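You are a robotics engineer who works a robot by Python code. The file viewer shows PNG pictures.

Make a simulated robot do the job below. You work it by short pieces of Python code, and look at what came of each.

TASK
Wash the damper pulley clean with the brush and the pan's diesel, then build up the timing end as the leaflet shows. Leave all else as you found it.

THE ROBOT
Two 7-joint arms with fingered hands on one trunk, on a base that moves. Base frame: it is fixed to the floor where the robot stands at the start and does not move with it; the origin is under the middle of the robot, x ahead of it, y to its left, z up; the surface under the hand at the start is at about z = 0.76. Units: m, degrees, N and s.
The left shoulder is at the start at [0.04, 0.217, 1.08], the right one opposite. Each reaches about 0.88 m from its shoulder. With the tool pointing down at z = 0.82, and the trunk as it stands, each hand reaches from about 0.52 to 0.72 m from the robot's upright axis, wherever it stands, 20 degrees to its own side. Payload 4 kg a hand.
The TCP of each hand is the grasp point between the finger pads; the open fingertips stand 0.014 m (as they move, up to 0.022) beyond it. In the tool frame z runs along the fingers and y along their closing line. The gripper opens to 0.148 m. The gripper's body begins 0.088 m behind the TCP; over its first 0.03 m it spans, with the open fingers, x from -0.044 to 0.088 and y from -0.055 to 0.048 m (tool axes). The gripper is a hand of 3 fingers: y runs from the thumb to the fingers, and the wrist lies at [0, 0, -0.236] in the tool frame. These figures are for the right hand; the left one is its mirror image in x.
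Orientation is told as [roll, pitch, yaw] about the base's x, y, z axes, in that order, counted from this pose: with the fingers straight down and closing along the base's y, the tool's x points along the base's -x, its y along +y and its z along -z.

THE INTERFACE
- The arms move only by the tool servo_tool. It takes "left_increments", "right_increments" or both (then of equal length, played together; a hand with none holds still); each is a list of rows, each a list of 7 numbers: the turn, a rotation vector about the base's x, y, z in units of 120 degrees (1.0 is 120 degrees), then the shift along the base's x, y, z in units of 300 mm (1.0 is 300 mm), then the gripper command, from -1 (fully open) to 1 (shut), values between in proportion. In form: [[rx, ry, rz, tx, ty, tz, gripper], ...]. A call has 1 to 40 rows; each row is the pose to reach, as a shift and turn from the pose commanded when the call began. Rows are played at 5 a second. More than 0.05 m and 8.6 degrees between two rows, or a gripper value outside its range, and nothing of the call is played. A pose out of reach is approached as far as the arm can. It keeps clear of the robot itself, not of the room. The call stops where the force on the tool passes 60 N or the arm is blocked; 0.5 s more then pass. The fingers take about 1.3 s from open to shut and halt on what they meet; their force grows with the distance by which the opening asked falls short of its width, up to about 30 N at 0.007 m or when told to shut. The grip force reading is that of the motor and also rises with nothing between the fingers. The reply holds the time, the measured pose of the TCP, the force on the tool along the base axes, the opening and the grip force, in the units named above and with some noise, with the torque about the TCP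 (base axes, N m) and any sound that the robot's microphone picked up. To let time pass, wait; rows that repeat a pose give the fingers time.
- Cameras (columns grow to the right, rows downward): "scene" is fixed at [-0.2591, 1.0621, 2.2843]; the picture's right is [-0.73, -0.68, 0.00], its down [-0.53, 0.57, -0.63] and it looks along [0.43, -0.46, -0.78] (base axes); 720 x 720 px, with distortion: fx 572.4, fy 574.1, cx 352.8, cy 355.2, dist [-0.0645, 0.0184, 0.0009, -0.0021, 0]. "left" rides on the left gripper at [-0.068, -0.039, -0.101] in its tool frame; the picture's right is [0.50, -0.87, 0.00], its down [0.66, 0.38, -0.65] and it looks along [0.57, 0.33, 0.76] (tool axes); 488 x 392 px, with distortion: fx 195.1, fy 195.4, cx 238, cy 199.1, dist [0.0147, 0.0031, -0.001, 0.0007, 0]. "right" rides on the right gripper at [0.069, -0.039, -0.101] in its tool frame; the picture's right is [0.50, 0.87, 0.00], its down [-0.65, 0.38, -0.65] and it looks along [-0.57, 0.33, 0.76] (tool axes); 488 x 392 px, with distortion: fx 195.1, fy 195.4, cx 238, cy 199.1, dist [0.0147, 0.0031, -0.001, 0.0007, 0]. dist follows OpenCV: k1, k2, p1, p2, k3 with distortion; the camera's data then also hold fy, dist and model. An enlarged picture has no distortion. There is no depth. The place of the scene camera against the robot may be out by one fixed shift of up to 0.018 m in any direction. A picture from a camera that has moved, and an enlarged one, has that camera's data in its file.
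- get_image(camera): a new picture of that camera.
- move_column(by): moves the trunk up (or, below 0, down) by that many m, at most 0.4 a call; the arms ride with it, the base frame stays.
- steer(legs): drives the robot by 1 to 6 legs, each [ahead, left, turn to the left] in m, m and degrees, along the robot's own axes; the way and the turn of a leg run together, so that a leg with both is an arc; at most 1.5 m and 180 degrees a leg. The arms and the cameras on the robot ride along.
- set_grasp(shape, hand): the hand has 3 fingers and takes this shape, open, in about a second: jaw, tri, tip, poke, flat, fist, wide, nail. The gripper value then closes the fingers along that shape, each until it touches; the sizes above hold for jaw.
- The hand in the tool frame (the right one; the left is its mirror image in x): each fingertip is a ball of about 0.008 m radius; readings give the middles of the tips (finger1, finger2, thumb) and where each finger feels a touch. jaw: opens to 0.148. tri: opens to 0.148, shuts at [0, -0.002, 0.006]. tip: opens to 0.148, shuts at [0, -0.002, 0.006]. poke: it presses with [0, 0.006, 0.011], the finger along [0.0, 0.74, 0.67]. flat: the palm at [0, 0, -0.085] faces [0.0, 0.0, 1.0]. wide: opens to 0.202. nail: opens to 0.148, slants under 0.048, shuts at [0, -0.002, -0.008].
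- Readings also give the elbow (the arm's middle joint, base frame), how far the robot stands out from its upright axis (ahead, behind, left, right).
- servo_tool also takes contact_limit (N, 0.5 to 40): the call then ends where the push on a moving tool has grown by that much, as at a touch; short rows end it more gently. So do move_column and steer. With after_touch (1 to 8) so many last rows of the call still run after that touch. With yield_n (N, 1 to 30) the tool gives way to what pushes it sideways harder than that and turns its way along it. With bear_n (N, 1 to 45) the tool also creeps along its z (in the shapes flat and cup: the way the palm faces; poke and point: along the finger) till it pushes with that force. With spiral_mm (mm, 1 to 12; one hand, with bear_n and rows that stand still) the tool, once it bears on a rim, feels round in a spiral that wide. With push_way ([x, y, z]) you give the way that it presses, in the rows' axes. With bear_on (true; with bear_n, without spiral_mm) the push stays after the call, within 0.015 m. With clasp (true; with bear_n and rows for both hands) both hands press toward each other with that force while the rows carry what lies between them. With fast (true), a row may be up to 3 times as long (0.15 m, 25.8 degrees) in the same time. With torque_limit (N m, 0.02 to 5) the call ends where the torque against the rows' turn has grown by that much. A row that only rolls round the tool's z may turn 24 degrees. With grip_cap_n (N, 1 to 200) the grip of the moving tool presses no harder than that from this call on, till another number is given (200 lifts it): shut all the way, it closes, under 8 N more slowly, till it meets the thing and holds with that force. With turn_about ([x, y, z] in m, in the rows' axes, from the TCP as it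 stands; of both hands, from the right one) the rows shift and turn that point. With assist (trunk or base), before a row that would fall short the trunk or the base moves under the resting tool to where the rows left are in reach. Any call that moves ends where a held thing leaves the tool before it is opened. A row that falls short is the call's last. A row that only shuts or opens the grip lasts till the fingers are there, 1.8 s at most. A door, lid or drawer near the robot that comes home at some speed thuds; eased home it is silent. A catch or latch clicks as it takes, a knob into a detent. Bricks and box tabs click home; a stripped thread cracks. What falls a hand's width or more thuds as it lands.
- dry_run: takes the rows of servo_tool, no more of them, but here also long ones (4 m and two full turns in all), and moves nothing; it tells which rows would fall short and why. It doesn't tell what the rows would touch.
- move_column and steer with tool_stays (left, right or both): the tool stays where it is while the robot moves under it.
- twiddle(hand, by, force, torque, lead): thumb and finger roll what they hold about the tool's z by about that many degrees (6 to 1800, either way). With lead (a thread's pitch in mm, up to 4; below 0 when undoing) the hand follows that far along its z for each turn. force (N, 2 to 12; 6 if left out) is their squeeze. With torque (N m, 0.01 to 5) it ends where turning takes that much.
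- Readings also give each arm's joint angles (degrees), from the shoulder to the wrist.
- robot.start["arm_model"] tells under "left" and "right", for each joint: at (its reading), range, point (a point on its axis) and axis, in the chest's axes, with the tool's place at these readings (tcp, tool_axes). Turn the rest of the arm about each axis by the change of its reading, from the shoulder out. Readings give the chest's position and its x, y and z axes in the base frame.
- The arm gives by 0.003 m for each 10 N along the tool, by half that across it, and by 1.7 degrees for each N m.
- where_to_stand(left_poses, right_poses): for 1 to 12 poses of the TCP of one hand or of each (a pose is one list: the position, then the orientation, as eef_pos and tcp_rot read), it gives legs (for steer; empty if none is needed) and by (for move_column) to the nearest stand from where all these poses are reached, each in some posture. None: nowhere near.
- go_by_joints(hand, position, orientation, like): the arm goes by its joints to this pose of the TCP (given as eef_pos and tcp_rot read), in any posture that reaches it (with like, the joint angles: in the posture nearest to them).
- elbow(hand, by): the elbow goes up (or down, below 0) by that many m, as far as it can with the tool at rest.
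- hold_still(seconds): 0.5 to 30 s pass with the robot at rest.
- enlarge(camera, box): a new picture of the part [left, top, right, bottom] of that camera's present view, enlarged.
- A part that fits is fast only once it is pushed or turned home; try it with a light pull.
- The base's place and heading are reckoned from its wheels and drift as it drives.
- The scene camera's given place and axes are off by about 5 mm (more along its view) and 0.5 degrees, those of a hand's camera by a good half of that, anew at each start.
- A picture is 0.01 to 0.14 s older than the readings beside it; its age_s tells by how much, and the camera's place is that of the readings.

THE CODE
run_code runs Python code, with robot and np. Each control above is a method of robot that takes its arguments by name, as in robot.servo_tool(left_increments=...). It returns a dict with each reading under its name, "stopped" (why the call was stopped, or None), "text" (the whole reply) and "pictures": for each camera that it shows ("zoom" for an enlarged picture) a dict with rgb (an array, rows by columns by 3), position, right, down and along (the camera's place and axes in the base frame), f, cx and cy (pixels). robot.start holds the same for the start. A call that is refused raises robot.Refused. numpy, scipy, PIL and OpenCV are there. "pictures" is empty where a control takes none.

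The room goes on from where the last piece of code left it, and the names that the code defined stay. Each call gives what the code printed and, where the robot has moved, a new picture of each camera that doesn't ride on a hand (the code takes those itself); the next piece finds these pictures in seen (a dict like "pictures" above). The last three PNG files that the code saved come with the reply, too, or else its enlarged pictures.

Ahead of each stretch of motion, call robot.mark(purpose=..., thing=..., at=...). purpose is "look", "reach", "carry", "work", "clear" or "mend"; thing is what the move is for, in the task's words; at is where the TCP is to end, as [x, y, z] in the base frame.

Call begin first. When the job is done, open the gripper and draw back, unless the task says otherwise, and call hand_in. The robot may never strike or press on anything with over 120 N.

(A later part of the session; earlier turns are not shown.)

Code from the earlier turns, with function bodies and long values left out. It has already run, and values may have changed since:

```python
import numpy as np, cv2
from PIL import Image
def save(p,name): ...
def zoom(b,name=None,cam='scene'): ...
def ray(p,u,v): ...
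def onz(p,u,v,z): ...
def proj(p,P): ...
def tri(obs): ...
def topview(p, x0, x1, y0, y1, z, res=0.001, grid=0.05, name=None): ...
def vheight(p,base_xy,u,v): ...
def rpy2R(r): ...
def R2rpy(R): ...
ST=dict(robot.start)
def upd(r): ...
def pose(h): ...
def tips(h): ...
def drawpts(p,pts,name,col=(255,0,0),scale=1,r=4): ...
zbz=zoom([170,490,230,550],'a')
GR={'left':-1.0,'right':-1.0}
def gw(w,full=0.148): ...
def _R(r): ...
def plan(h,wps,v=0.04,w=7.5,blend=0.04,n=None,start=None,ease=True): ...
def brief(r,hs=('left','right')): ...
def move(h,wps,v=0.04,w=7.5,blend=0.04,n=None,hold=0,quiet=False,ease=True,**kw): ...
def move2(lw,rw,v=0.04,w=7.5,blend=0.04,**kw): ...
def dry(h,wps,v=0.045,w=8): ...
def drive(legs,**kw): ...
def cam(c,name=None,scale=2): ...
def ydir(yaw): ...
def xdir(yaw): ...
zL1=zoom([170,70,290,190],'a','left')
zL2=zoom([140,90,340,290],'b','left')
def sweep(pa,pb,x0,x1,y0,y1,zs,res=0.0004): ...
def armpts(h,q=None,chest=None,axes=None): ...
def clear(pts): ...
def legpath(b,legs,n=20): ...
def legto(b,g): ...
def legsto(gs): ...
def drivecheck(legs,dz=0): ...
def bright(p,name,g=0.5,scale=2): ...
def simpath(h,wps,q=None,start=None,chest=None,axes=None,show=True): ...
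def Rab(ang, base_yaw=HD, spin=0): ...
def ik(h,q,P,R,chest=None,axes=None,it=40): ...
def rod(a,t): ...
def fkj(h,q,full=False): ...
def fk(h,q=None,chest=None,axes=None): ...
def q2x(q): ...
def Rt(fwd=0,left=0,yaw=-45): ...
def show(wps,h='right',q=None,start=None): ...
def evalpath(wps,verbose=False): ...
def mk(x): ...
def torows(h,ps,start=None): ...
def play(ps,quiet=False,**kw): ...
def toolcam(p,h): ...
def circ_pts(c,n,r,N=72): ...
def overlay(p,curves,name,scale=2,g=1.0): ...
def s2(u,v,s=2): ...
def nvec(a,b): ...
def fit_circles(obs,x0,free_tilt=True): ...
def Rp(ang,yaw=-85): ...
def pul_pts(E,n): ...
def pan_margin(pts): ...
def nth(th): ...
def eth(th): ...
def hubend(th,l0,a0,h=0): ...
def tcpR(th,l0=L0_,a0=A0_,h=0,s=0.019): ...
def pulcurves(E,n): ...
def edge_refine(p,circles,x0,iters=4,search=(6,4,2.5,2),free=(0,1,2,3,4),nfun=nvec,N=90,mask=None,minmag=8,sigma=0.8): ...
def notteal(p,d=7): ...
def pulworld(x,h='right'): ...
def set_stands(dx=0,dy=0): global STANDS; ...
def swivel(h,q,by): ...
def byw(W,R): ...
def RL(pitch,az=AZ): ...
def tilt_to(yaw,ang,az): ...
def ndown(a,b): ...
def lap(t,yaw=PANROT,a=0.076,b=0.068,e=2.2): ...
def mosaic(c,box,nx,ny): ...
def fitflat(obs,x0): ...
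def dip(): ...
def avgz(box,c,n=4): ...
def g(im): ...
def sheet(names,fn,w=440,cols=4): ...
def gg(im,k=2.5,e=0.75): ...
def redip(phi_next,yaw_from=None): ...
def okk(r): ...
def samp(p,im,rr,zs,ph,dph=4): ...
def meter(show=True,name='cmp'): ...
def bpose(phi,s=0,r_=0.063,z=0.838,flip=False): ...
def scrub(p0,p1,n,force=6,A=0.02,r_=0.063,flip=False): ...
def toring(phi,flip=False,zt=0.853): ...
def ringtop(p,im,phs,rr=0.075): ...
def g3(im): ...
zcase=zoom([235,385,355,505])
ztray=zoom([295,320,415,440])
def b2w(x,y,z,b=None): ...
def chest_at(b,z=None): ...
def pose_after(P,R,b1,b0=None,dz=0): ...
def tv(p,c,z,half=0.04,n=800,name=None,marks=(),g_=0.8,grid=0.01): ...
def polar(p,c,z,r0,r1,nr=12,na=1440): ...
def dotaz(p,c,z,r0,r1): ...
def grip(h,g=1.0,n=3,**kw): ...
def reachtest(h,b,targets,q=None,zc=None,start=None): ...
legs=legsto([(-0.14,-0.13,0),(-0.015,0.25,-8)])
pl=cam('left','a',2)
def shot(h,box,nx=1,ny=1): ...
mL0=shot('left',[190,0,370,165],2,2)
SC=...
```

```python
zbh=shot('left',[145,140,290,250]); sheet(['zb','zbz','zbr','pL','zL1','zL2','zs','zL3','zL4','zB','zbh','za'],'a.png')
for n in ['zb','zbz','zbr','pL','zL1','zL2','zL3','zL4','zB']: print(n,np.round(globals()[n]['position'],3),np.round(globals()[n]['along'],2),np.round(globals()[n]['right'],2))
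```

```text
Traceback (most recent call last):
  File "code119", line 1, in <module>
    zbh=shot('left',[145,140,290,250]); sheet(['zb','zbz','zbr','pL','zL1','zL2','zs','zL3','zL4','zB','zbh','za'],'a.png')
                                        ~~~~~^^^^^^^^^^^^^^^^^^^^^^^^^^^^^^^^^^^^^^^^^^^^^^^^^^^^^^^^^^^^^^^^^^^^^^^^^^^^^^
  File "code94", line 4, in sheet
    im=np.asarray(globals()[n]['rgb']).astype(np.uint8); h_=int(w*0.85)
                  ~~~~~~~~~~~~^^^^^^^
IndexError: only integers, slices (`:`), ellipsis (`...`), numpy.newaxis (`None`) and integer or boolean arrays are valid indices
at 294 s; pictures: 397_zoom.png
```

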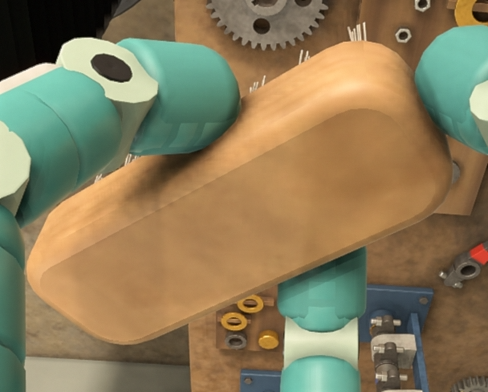

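```python
names=[n for n in ['zb','zbz','zbr','pL','zL1','zL2','zs','zL3','zL4','zB','zbh','za','zl','zc1','zc2','zc3','zL'] if isinstance(globals().get(n),dict)]
sheet(names,'a.png')
for n in names: print(n,np.round(globals()[n]['position'],3),np.round(globals()[n]['along'],2),np.round(globals()[n]['right'],2))
```

```text
zb [-0.259  1.062  2.284] [ 0.43 -0.46 -0.78] [-0.73 -0.68  0.  ]
zbz [-0.259  1.062  2.284] [ 0.43 -0.46 -0.78] [-0.73 -0.68  0.  ]
zbr [-0.259  1.062  2.284] [ 0.43 -0.46 -0.78] [-0.73 -0.68  0.  ]
pL [ 0.392 -0.896  0.943] [-0.4  -0.52 -0.76] [ 0.79 -0.61  0.  ]
zL1 [0.551 0.895 0.962] [-0.65 -0.08 -0.75] [ 0.13 -0.99  0.  ]
zL2 [0.541 0.91  0.903] [-0.65 -0.08 -0.76] [ 0.13 -0.99 -0.  ]
zL3 [0.541 0.907 0.889] [-0.65 -0.08 -0.76] [ 0.13 -0.99 -0.  ]
zL4 [0.542 0.907 0.955] [-0.65 -0.08 -0.76] [ 0.12 -0.99 -0.  ]
zB [ 0.595 -0.758  0.953] [-0.38 -0.54 -0.75] [ 0.82 -0.57  0.  ]
zbh [0.439 0.539 1.338] [ 0.   -0.65 -0.76] [1. 0. 0.]
za [-0.259  1.062  2.284] [ 0.43 -0.46 -0.78] [-0.73 -0.68  0.  ]
zl [ 0.516 -0.106  1.12 ] [-0.57  0.33 -0.76] [-0.5  -0.87  0.  ]
zc1 [-0.259  1.062  2.284] [ 0.43 -0.46 -0.78] [-0.73 -0.68  0.  ]
zc2 [-0.259  1.062  2.284] [ 0.43 -0.46 -0.78] [-0.73 -0.68  0.  ]
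zc3 [-0.259  1.062  2.284] [ 0.43 -0.46 -0.78] [-0.73 -0.68  0.  ]
zL [ 0.492 -0.778  1.18 ] [-0.17  0.63 -0.76] [-0.96 -0.26  0.  ]
at 294 s; pictures: a.png
```

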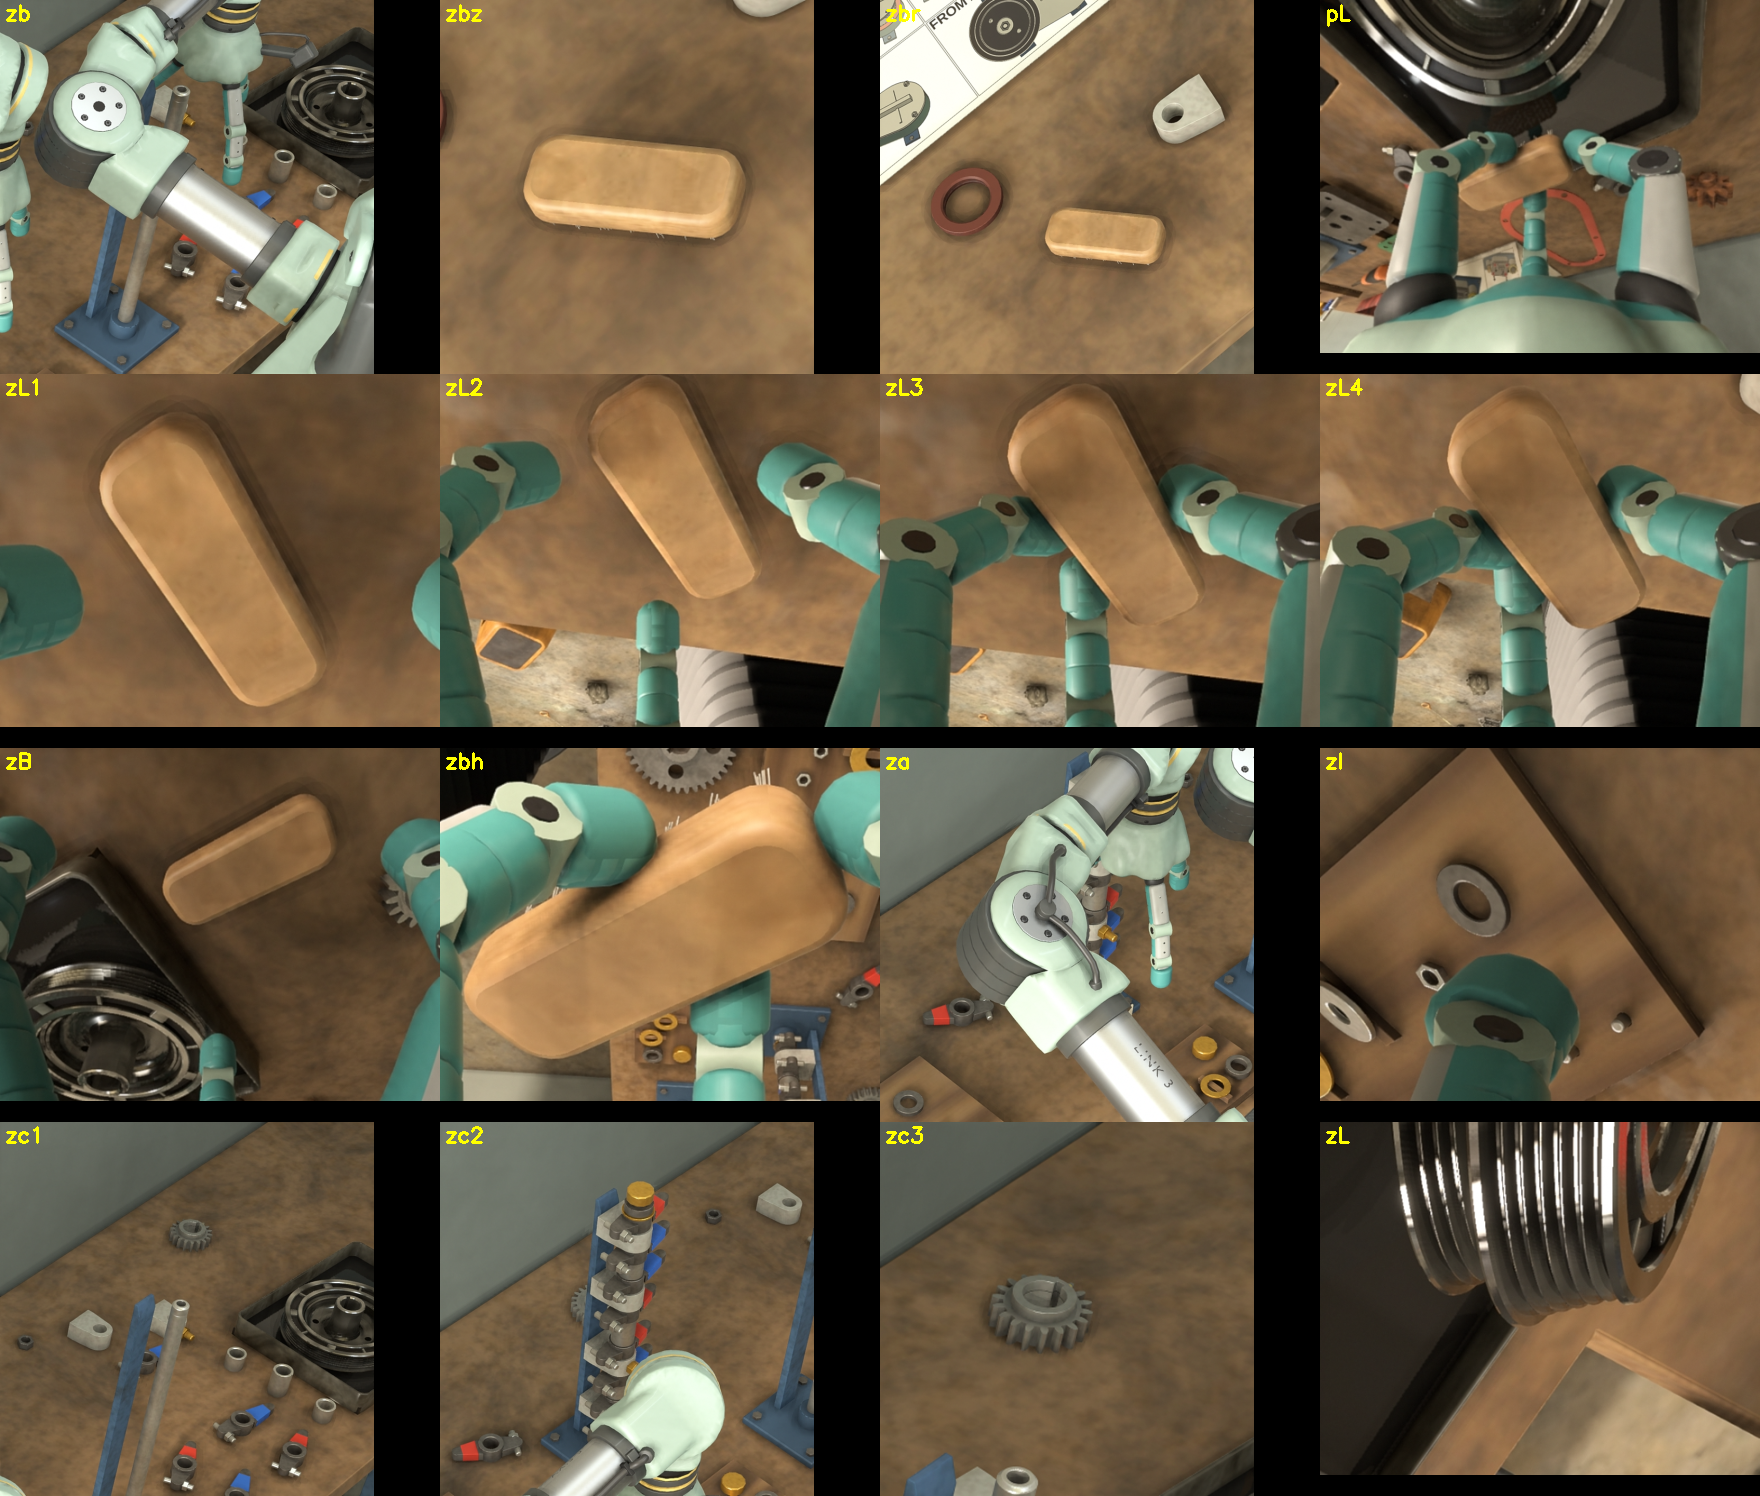

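```python
def strip(p,c,az,z,L=0.055,W=0.025,res=0.0002):
    s=np.arange(-L,L,res); t=np.arange(W,-W,-res); S,T=np.meshgrid(s,t)
    P=np.array([c[0],c[1],z])+S[...,None]*xdir(az)+T[...,None]*ydir(az); uv=proj(p,P).astype(np.float32)
    return cv2.remap(np.asarray(p['rgb']).astype(np.float32),uv[...,0],uv[...,1],cv2.INTER_CUBIC)
zbh2=avgz([145,140,290,250],'left',4); P,R=pose('left'); yaw=R2rpy(R)[2]
ims=[strip(zL1,(0.469,0.891),37.5,0.794),strip(zL2,(0.469,0.891),37.5,0.794),strip(zbz,(0.477,0.878),37.5,0.794),strip(zbh2,P+0.021*ydir(yaw),yaw-90,P[2]+0.006)]
def hp(im):
    g_=np.log(im.mean(2)+5); return cv2.GaussianBlur(g_,(0,0),3)-cv2.GaussianBlur(g_,(0,0),22)
rows=[np.hstack([i.clip(0,255),np.repeat(np.clip(128+hp(i)*2500,0,255)[...,None],3,2)]) for i in ims]
Image.fromarray(cv2.resize(np.vstack(rows).astype(np.uint8),None,fx=1.3,fy=1.3)).save('a.png')
for j in range(3):
    Hh=hp(ims[j]).astype(np.float32)
    T=hp(ims[3])[90:160,130:420].astype(np.float32)
    for nm,TT in (('same',T),('flip',T[::-1,::-1].copy())):
        m=cv2.matchTemplate(Hh[55:195,80:470],TT,cv2.TM_CCOEFF_NORMED); print(j,nm,round(float(m.max()),2),np.unravel_index(m.argmax(),m.shape))
```

```text
code121:8: RuntimeWarning: invalid value encountered in log
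  g_=np.log(im.mean(2)+5); return cv2.GaussianBlur(g_,(0,0),3)-cv2.GaussianBlur(g_,(0,0),22)
code121:10: RuntimeWarning: invalid value encountered in cast
  Image.fromarray(cv2.resize(np.vstack(rows).astype(np.uint8),None,fx=1.3,fy=1.3)).save('a.png')
0 same 0.0 (np.int64(0), np.int64(0))
0 flip 0.0 (np.int64(0), np.int64(0))
1 same 0.0 (np.int64(0), np.int64(0))
1 flip 0.0 (np.int64(0), np.int64(0))
2 same 0.0 (np.int64(0), np.int64(0))
2 flip 0.0 (np.int64(0), np.int64(0))
at 294 s; pictures: a.png
```

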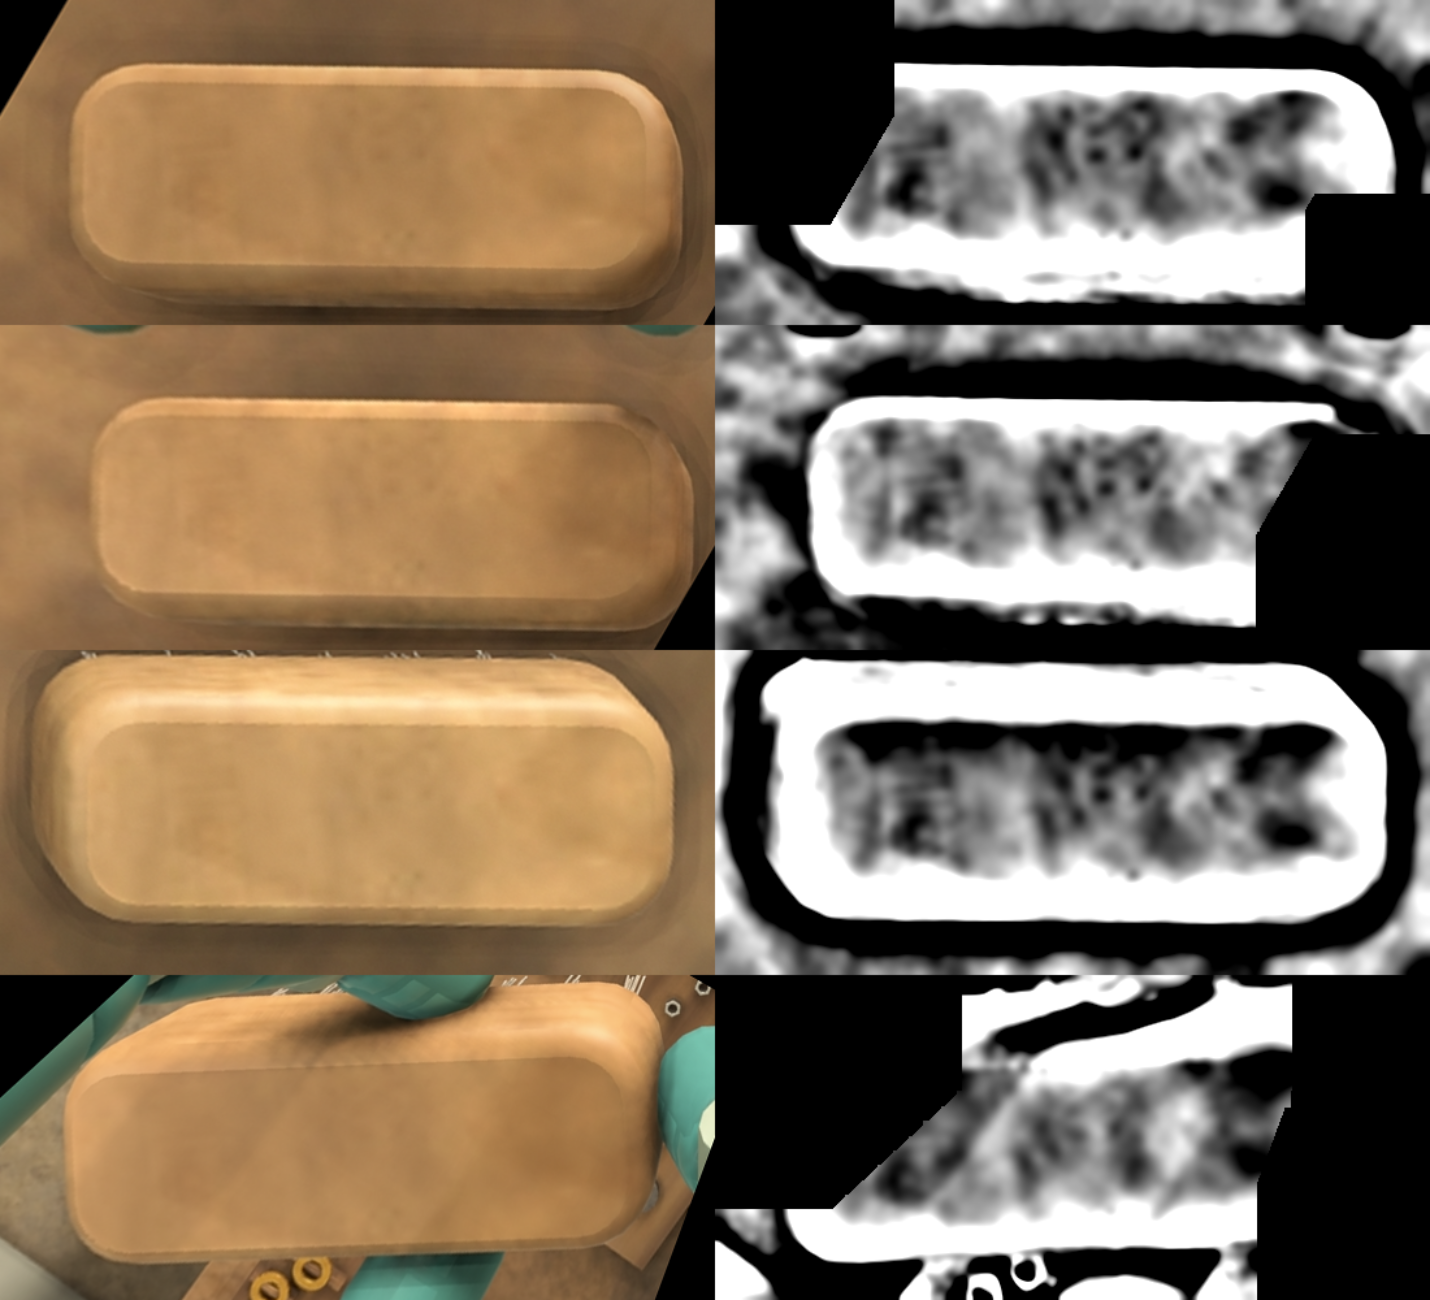

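```python
def hp(im):
    g_=np.log(np.clip(im.mean(2),0,None)+5); return cv2.GaussianBlur(g_,(0,0),3)-cv2.GaussianBlur(g_,(0,0),22)
sc_={'same':0,'flip':0}
for j in range(3):
    Hh=hp(ims[j]).astype(np.float32); T=hp(ims[3])[105:165,130:420].astype(np.float32)
    for nm,TT in (('same',T),('flip',T[::-1,::-1].copy())):
        m=cv2.matchTemplate(Hh[75:185,100:450],TT,cv2.TM_CCOEFF_NORMED); sc_[nm]+=float(m.max())/3
print(sc_)
if sc_['same']>sc_['flip']:
    B=np.array([0.489,0.895,0.787]); yb=126
    robot.mark(purpose="carry",thing="brush (back to its place)",at=B.tolist())
    r=move('left',[(B+[-0.005,-0.06,0.13],[0,0,yb],None),(B+[0,0,0.014],None,None)],blend=0.06)
    pl=cam('left','a',2); zs_=zoom([130,440,250,560],'b')
```

```text
{'same': 0.6295852462450663, 'flip': 0.44307939211527503}
t=299.1 stop=None
 left P=[0.4884, 0.8968, 0.7999] rot=[-0.2, 0.0, 125.7] F=[0.6, 0.2, -0.7] T=[-0.01, -0.01, 0.01] w=0.0462 gf=20.4
 | left_touch: [[-0.016, 0.0143, 0.0044], [0.0194, 0.0118, 0.0041], [0.0006, -0.0251, 0.0044]]
 | right_touch: [[0.0249, 0.0159, 0.0065], [-0.0249, 0.0159, 0.0051], [-0.0002, -0.0275, 0.0049]]
 | left joints allow a turn about the tool's z of: [160.0, -170.0]
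at 299 s; pictures: scene, a.png, b.png
```

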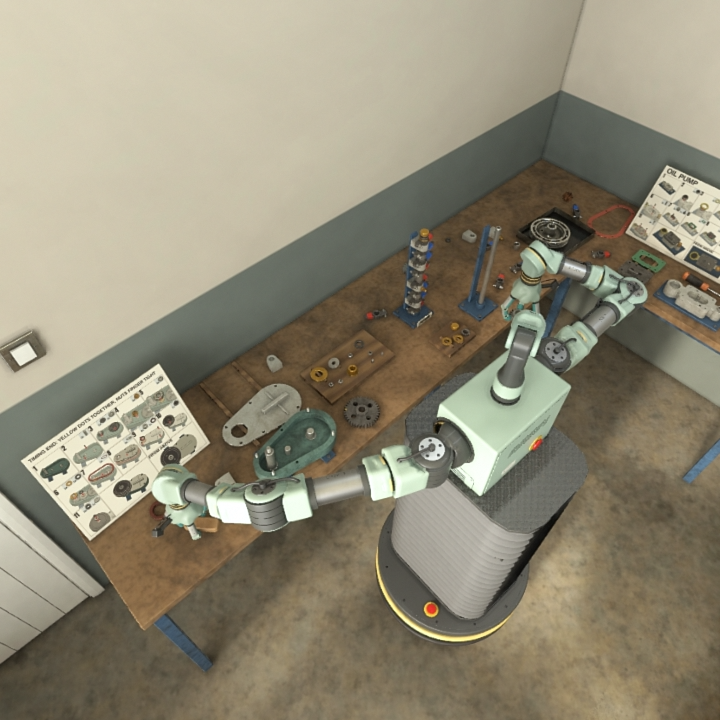

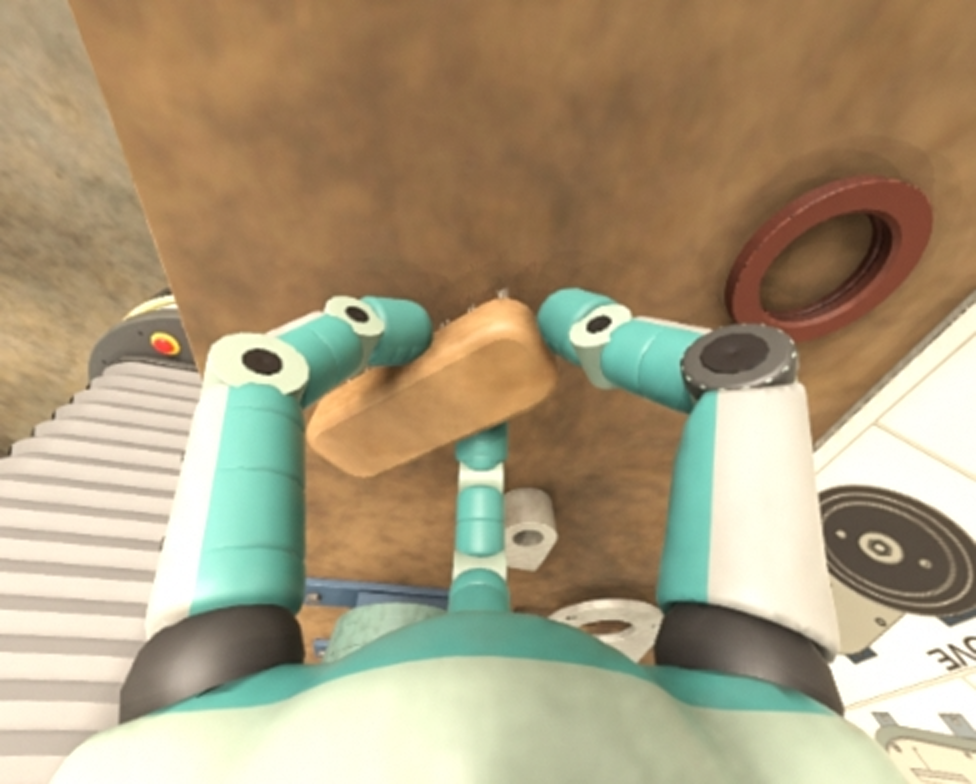

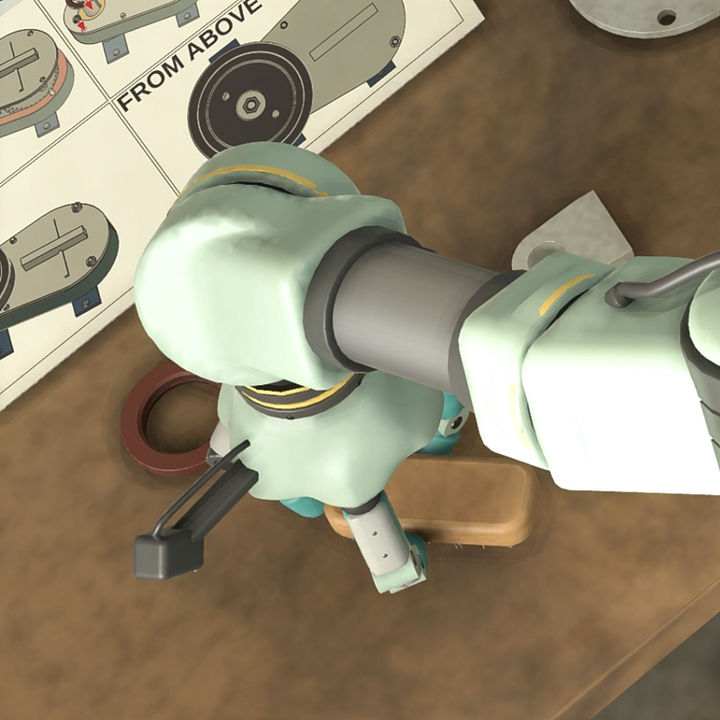

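```python
A=strip(zs_,(0.477,0.878),37.5,0.794+0.013,L=0.07,W=0.04); B_=strip(zbz,(0.477,0.878),37.5,0.794,L=0.07,W=0.04)
Image.fromarray(np.vstack([A,B_]).clip(0,255).astype(np.uint8)).save('a.png')
zseal=shot('left',[350,70,480,190]); bright(zseal,'b',0.8,2)
r=move('left',[(np.r_[pose('left')[0][:2],0.781],None,None)],v=0.004,contact_limit=2)
```

```text
t=301.1 stop=stopped in row 7 (left hand): the force on the tool changed by as much as was asked; the commanded pose now lies on the row's line, as far along as the tool got
 left P=[0.4885, 0.8962, 0.7872] rot=[0.0, 0.0, 125.8] F=[-0.4, -0.2, 0.3] T=[0.03, -0.01, 0.01] w=0.0462 gf=19.8
 | left_touch: [[-0.0155, 0.0142, 0.0052], [0.0195, 0.0117, 0.0034], [0.0002, -0.0241, 0.0044]]
 | right_touch: [[0.025, 0.0166, 0.0057], [-0.0258, 0.0158, 0.0051], [0.0002, -0.0277, 0.0051]]
 | left joints allow a turn about the tool's z of: [160.0, -170.0]
 | stopped in row 7 (left hand): the force on the tool changed by as much as was asked; the commanded pose now lies on the row's line, as far along as the tool got
at 301 s; pictures: scene, a.png, b.png
```

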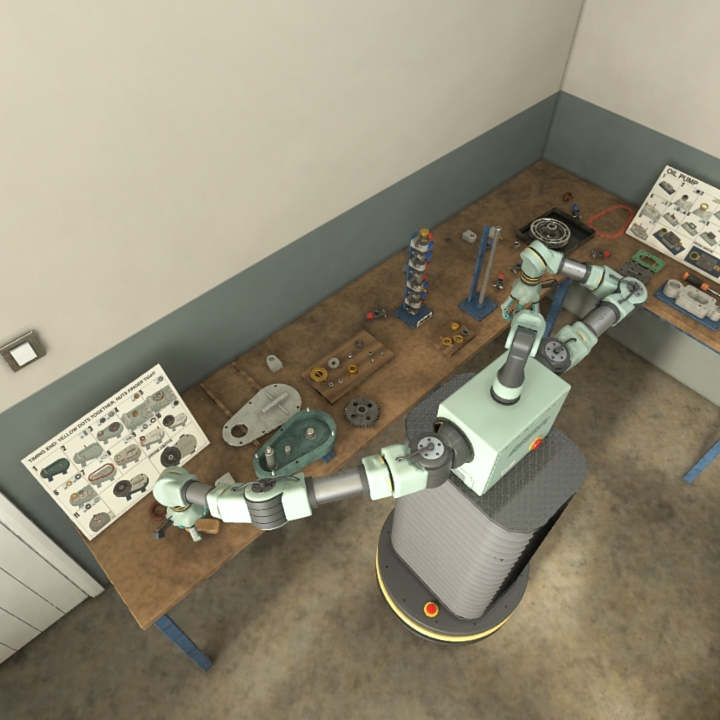

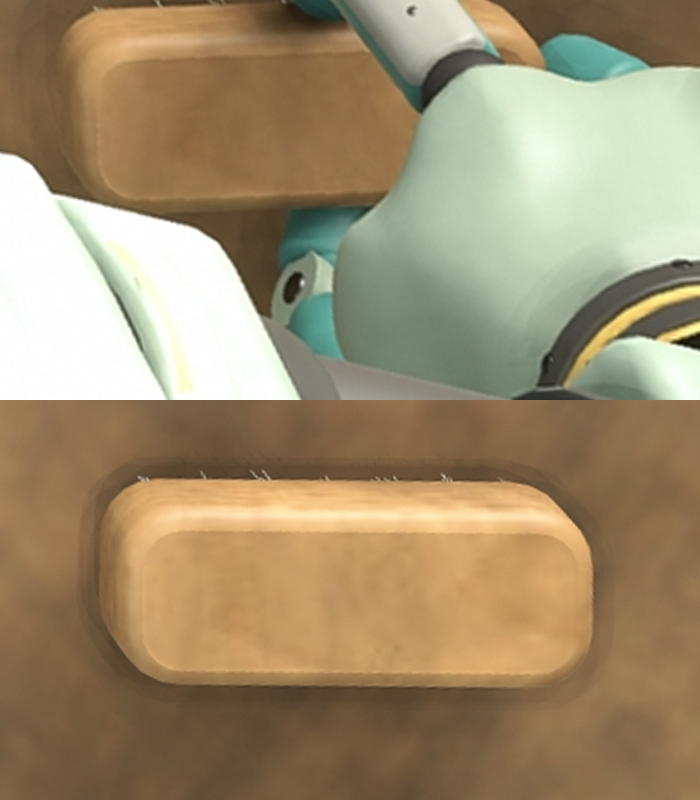

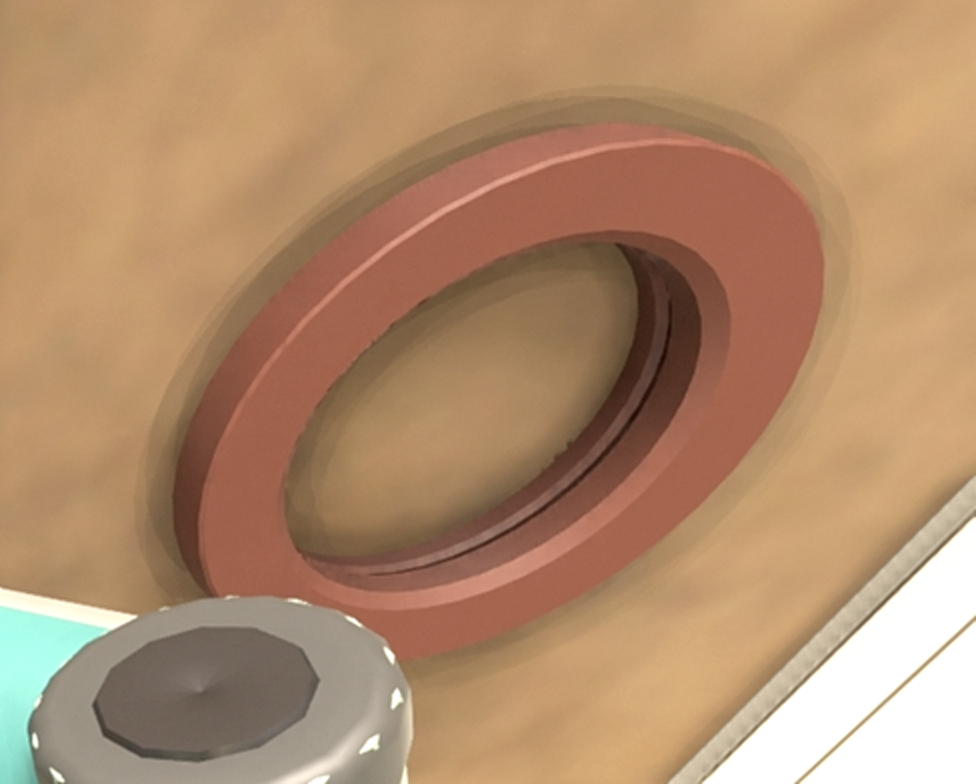

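```python
P,R=pose('left')
robot.mark(purpose="clear",thing="brush",at=np.round(P+[0,0,0.05],3).tolist())
move('left',[(P,None,gw(0.075))],n=1,quiet=True)
robot.mark(purpose="reach",thing="dowel",at=[0.495,0.14,0.79])
r=move('left',[(P+[0,0,0.06],None,None),(P+[-0.005,-0.10,0.15],[0,0,105],None),((0.46,0.56,0.96),[0,0,50],gw(0.148))],blend=0.05)
r=upd(robot.set_grasp(shape='tip',hand='left')); GR['left']=-1; brief(r,('left',)); print(r['left_fingertips'])
pl=cam('left','a',2)
mLeaf=mosaic('scene',[20,362,212,542],2,2); bright(mLeaf,'b',1.0,1.3)
```

```text
t=306.6 stop=None
 left P=[0.4603, 0.5618, 0.9595] rot=[0.2, -0.2, 50.3] F=[-0.1, 0.5, -0.5] T=[-0.02, 0.0, -0.01] w=0.1478 gf=0.0
 | right_touch: [[0.0253, 0.0161, 0.0052], [-0.025, 0.0167, 0.0056], [0.0003, -0.0288, 0.0049]]
 | left joints allow a turn about the tool's z of: [150.0, -220.0]
t=307.5 stop=None
 left P=[0.4603, 0.562, 0.9596] rot=[0.2, -0.2, 50.3] F=[-0.2, -0.6, -0.1] T=[-0.03, -0.02, -0.02] w=0.1478 gf=0.0
 | right_touch: [[0.0254, 0.0163, 0.0062], [-0.0245, 0.0167, 0.0048], [0.0001, -0.0285, 0.005]]
[[-0.0703, 0.0405, 0.0072], [0.0715, 0.0406, 0.0059], [0.0003, -0.082, 0.0058]]
at 308 s; pictures: scene, a.png, b.png
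```

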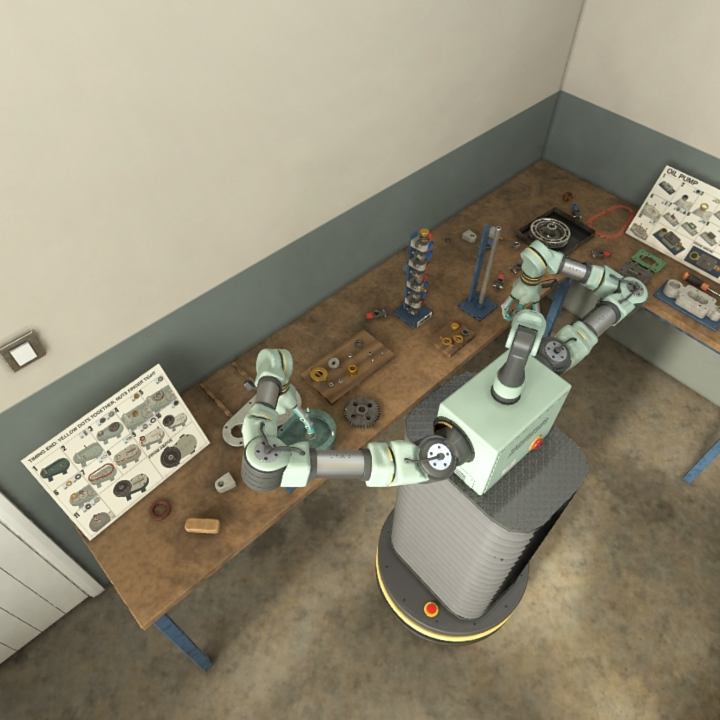

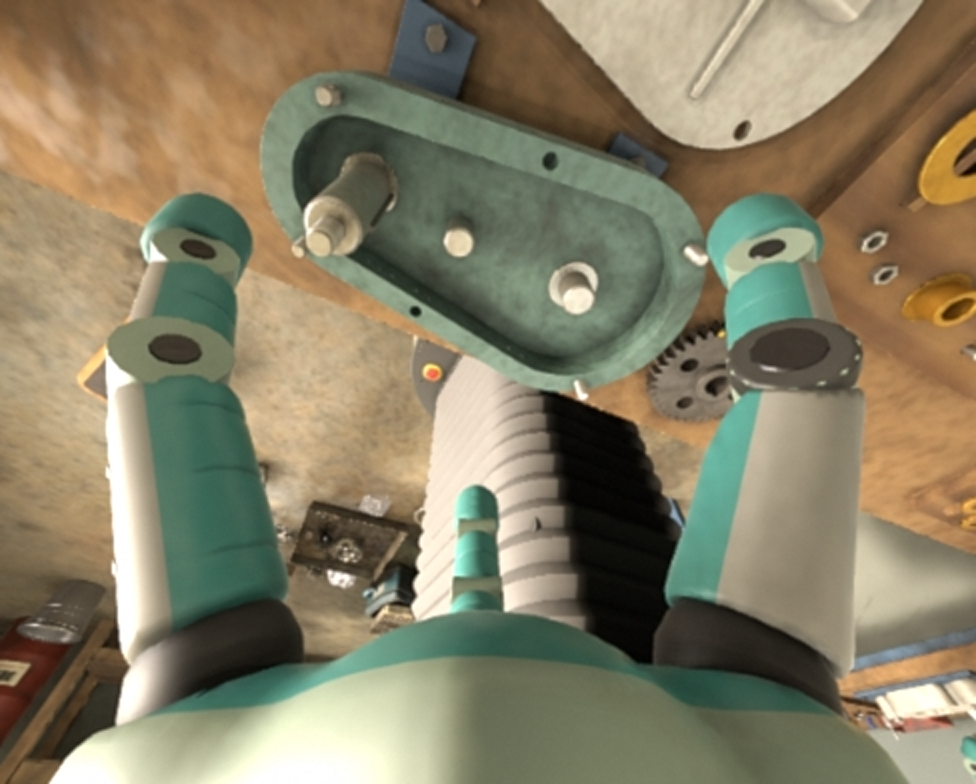

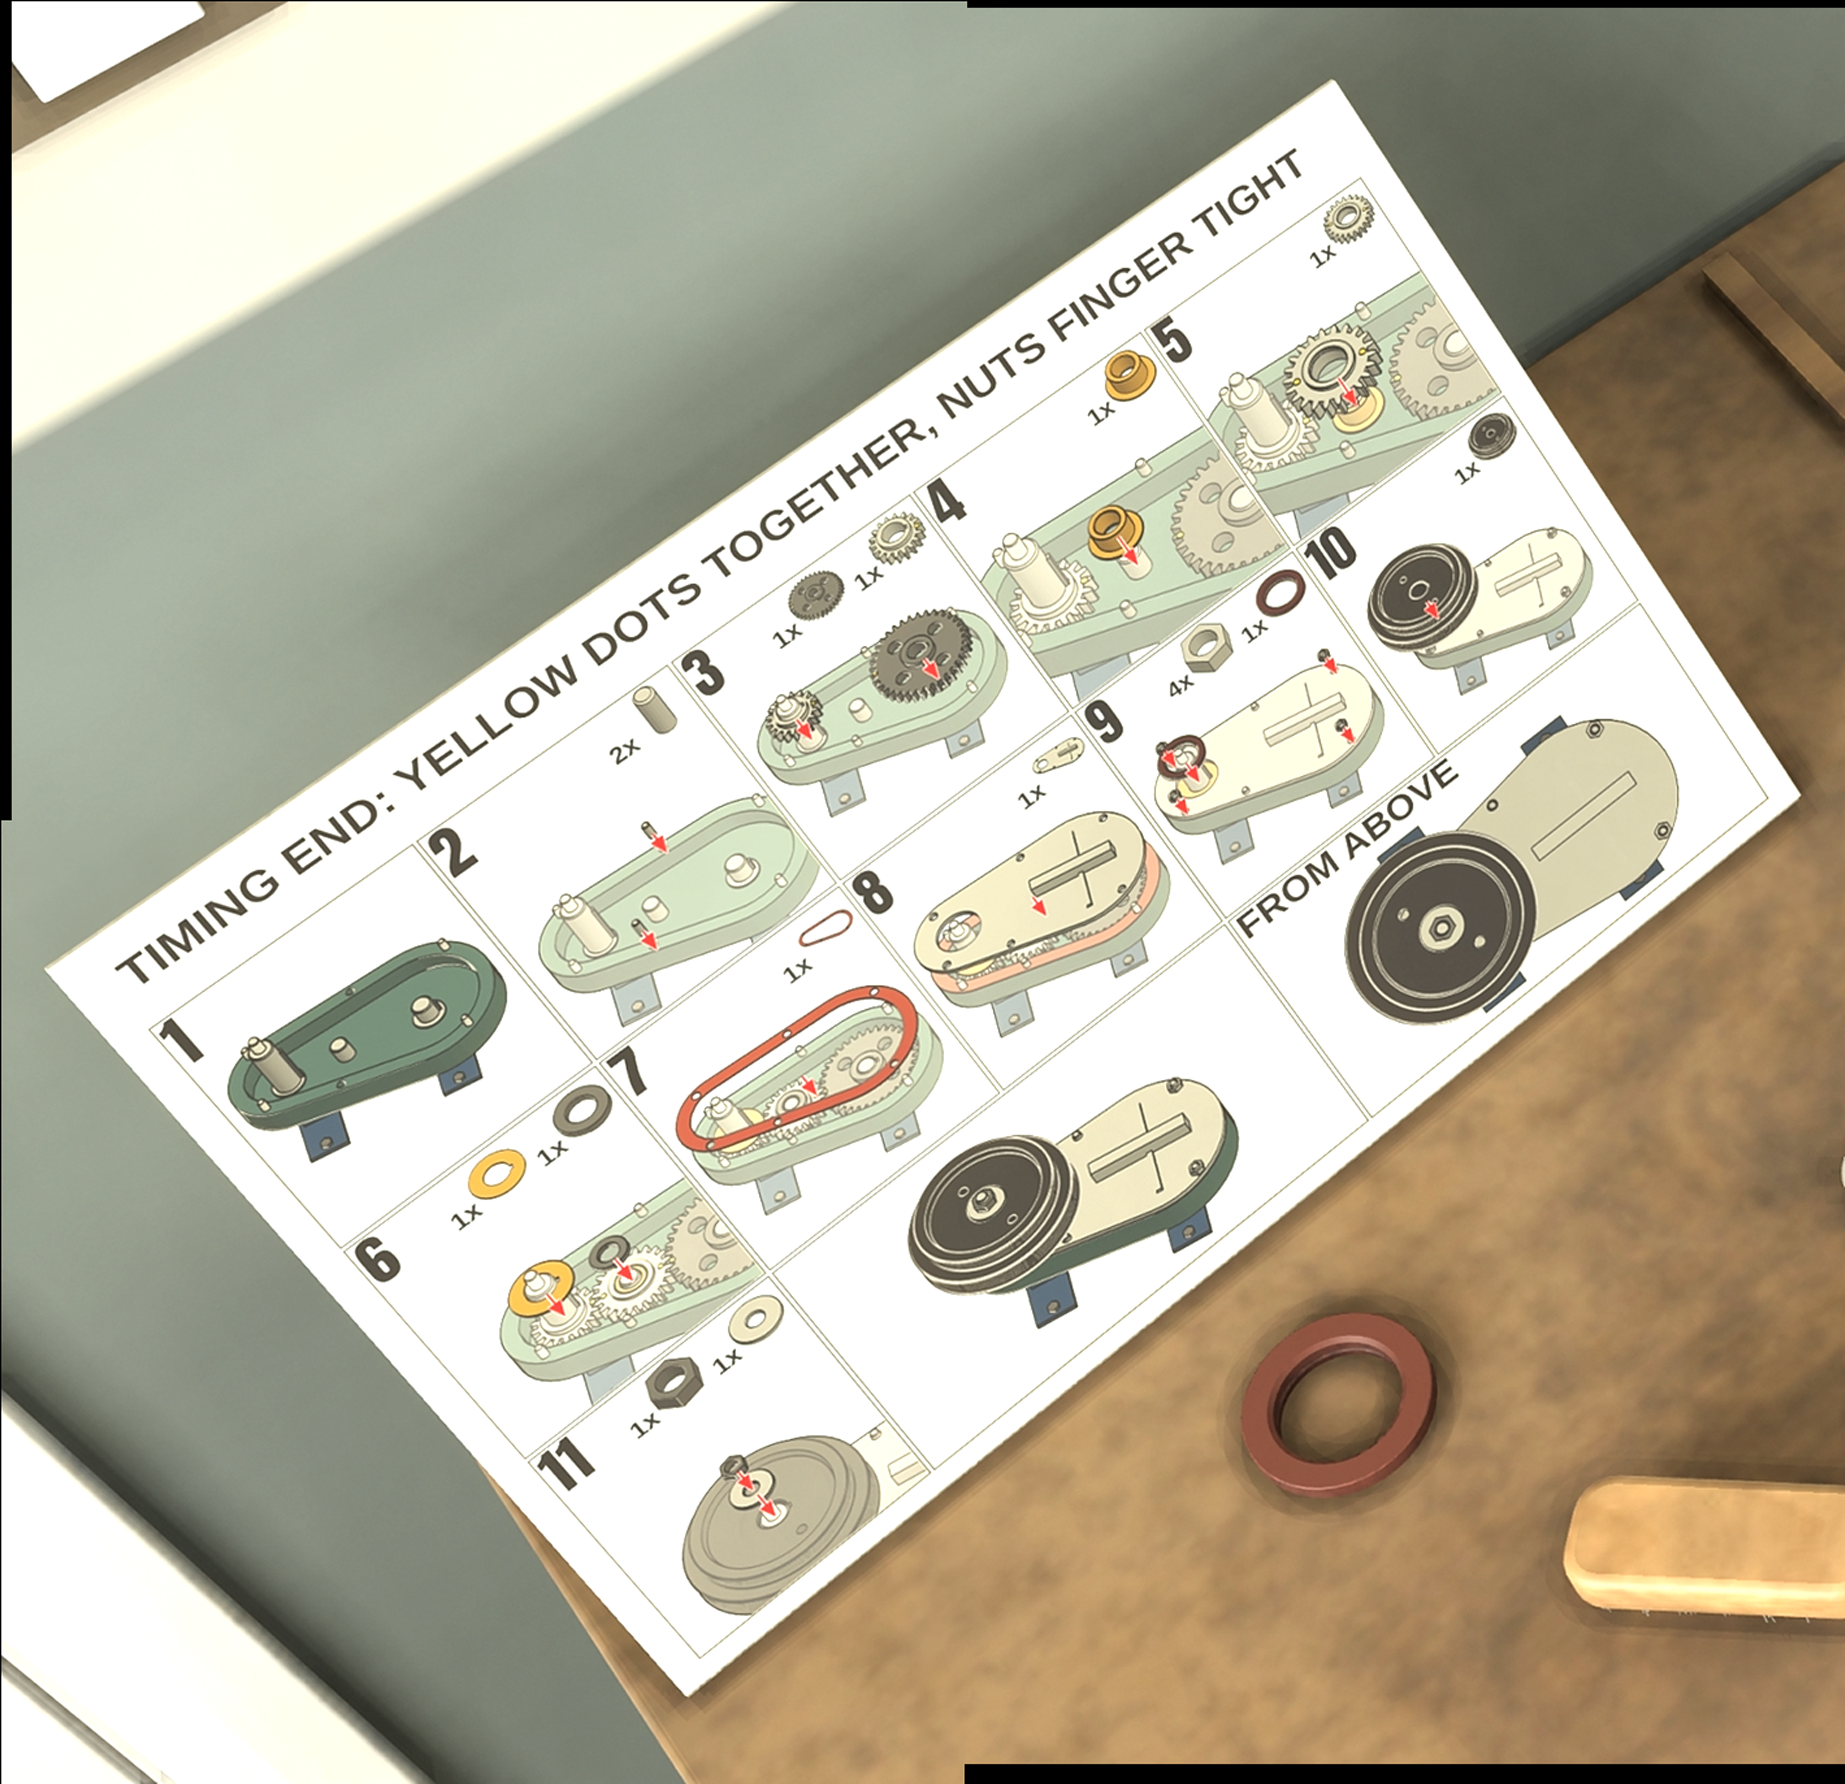

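```python
mL1=shot('left',[125,28,362,205],3,3); print(mL1['rgb'].shape); bright(mL1,'a',0.8,1.2)
mL1t=shot('left',[320,50,488,215],2,2)
```

```text
(1069, 1403, 3)
at 308 s; pictures: a.png
```

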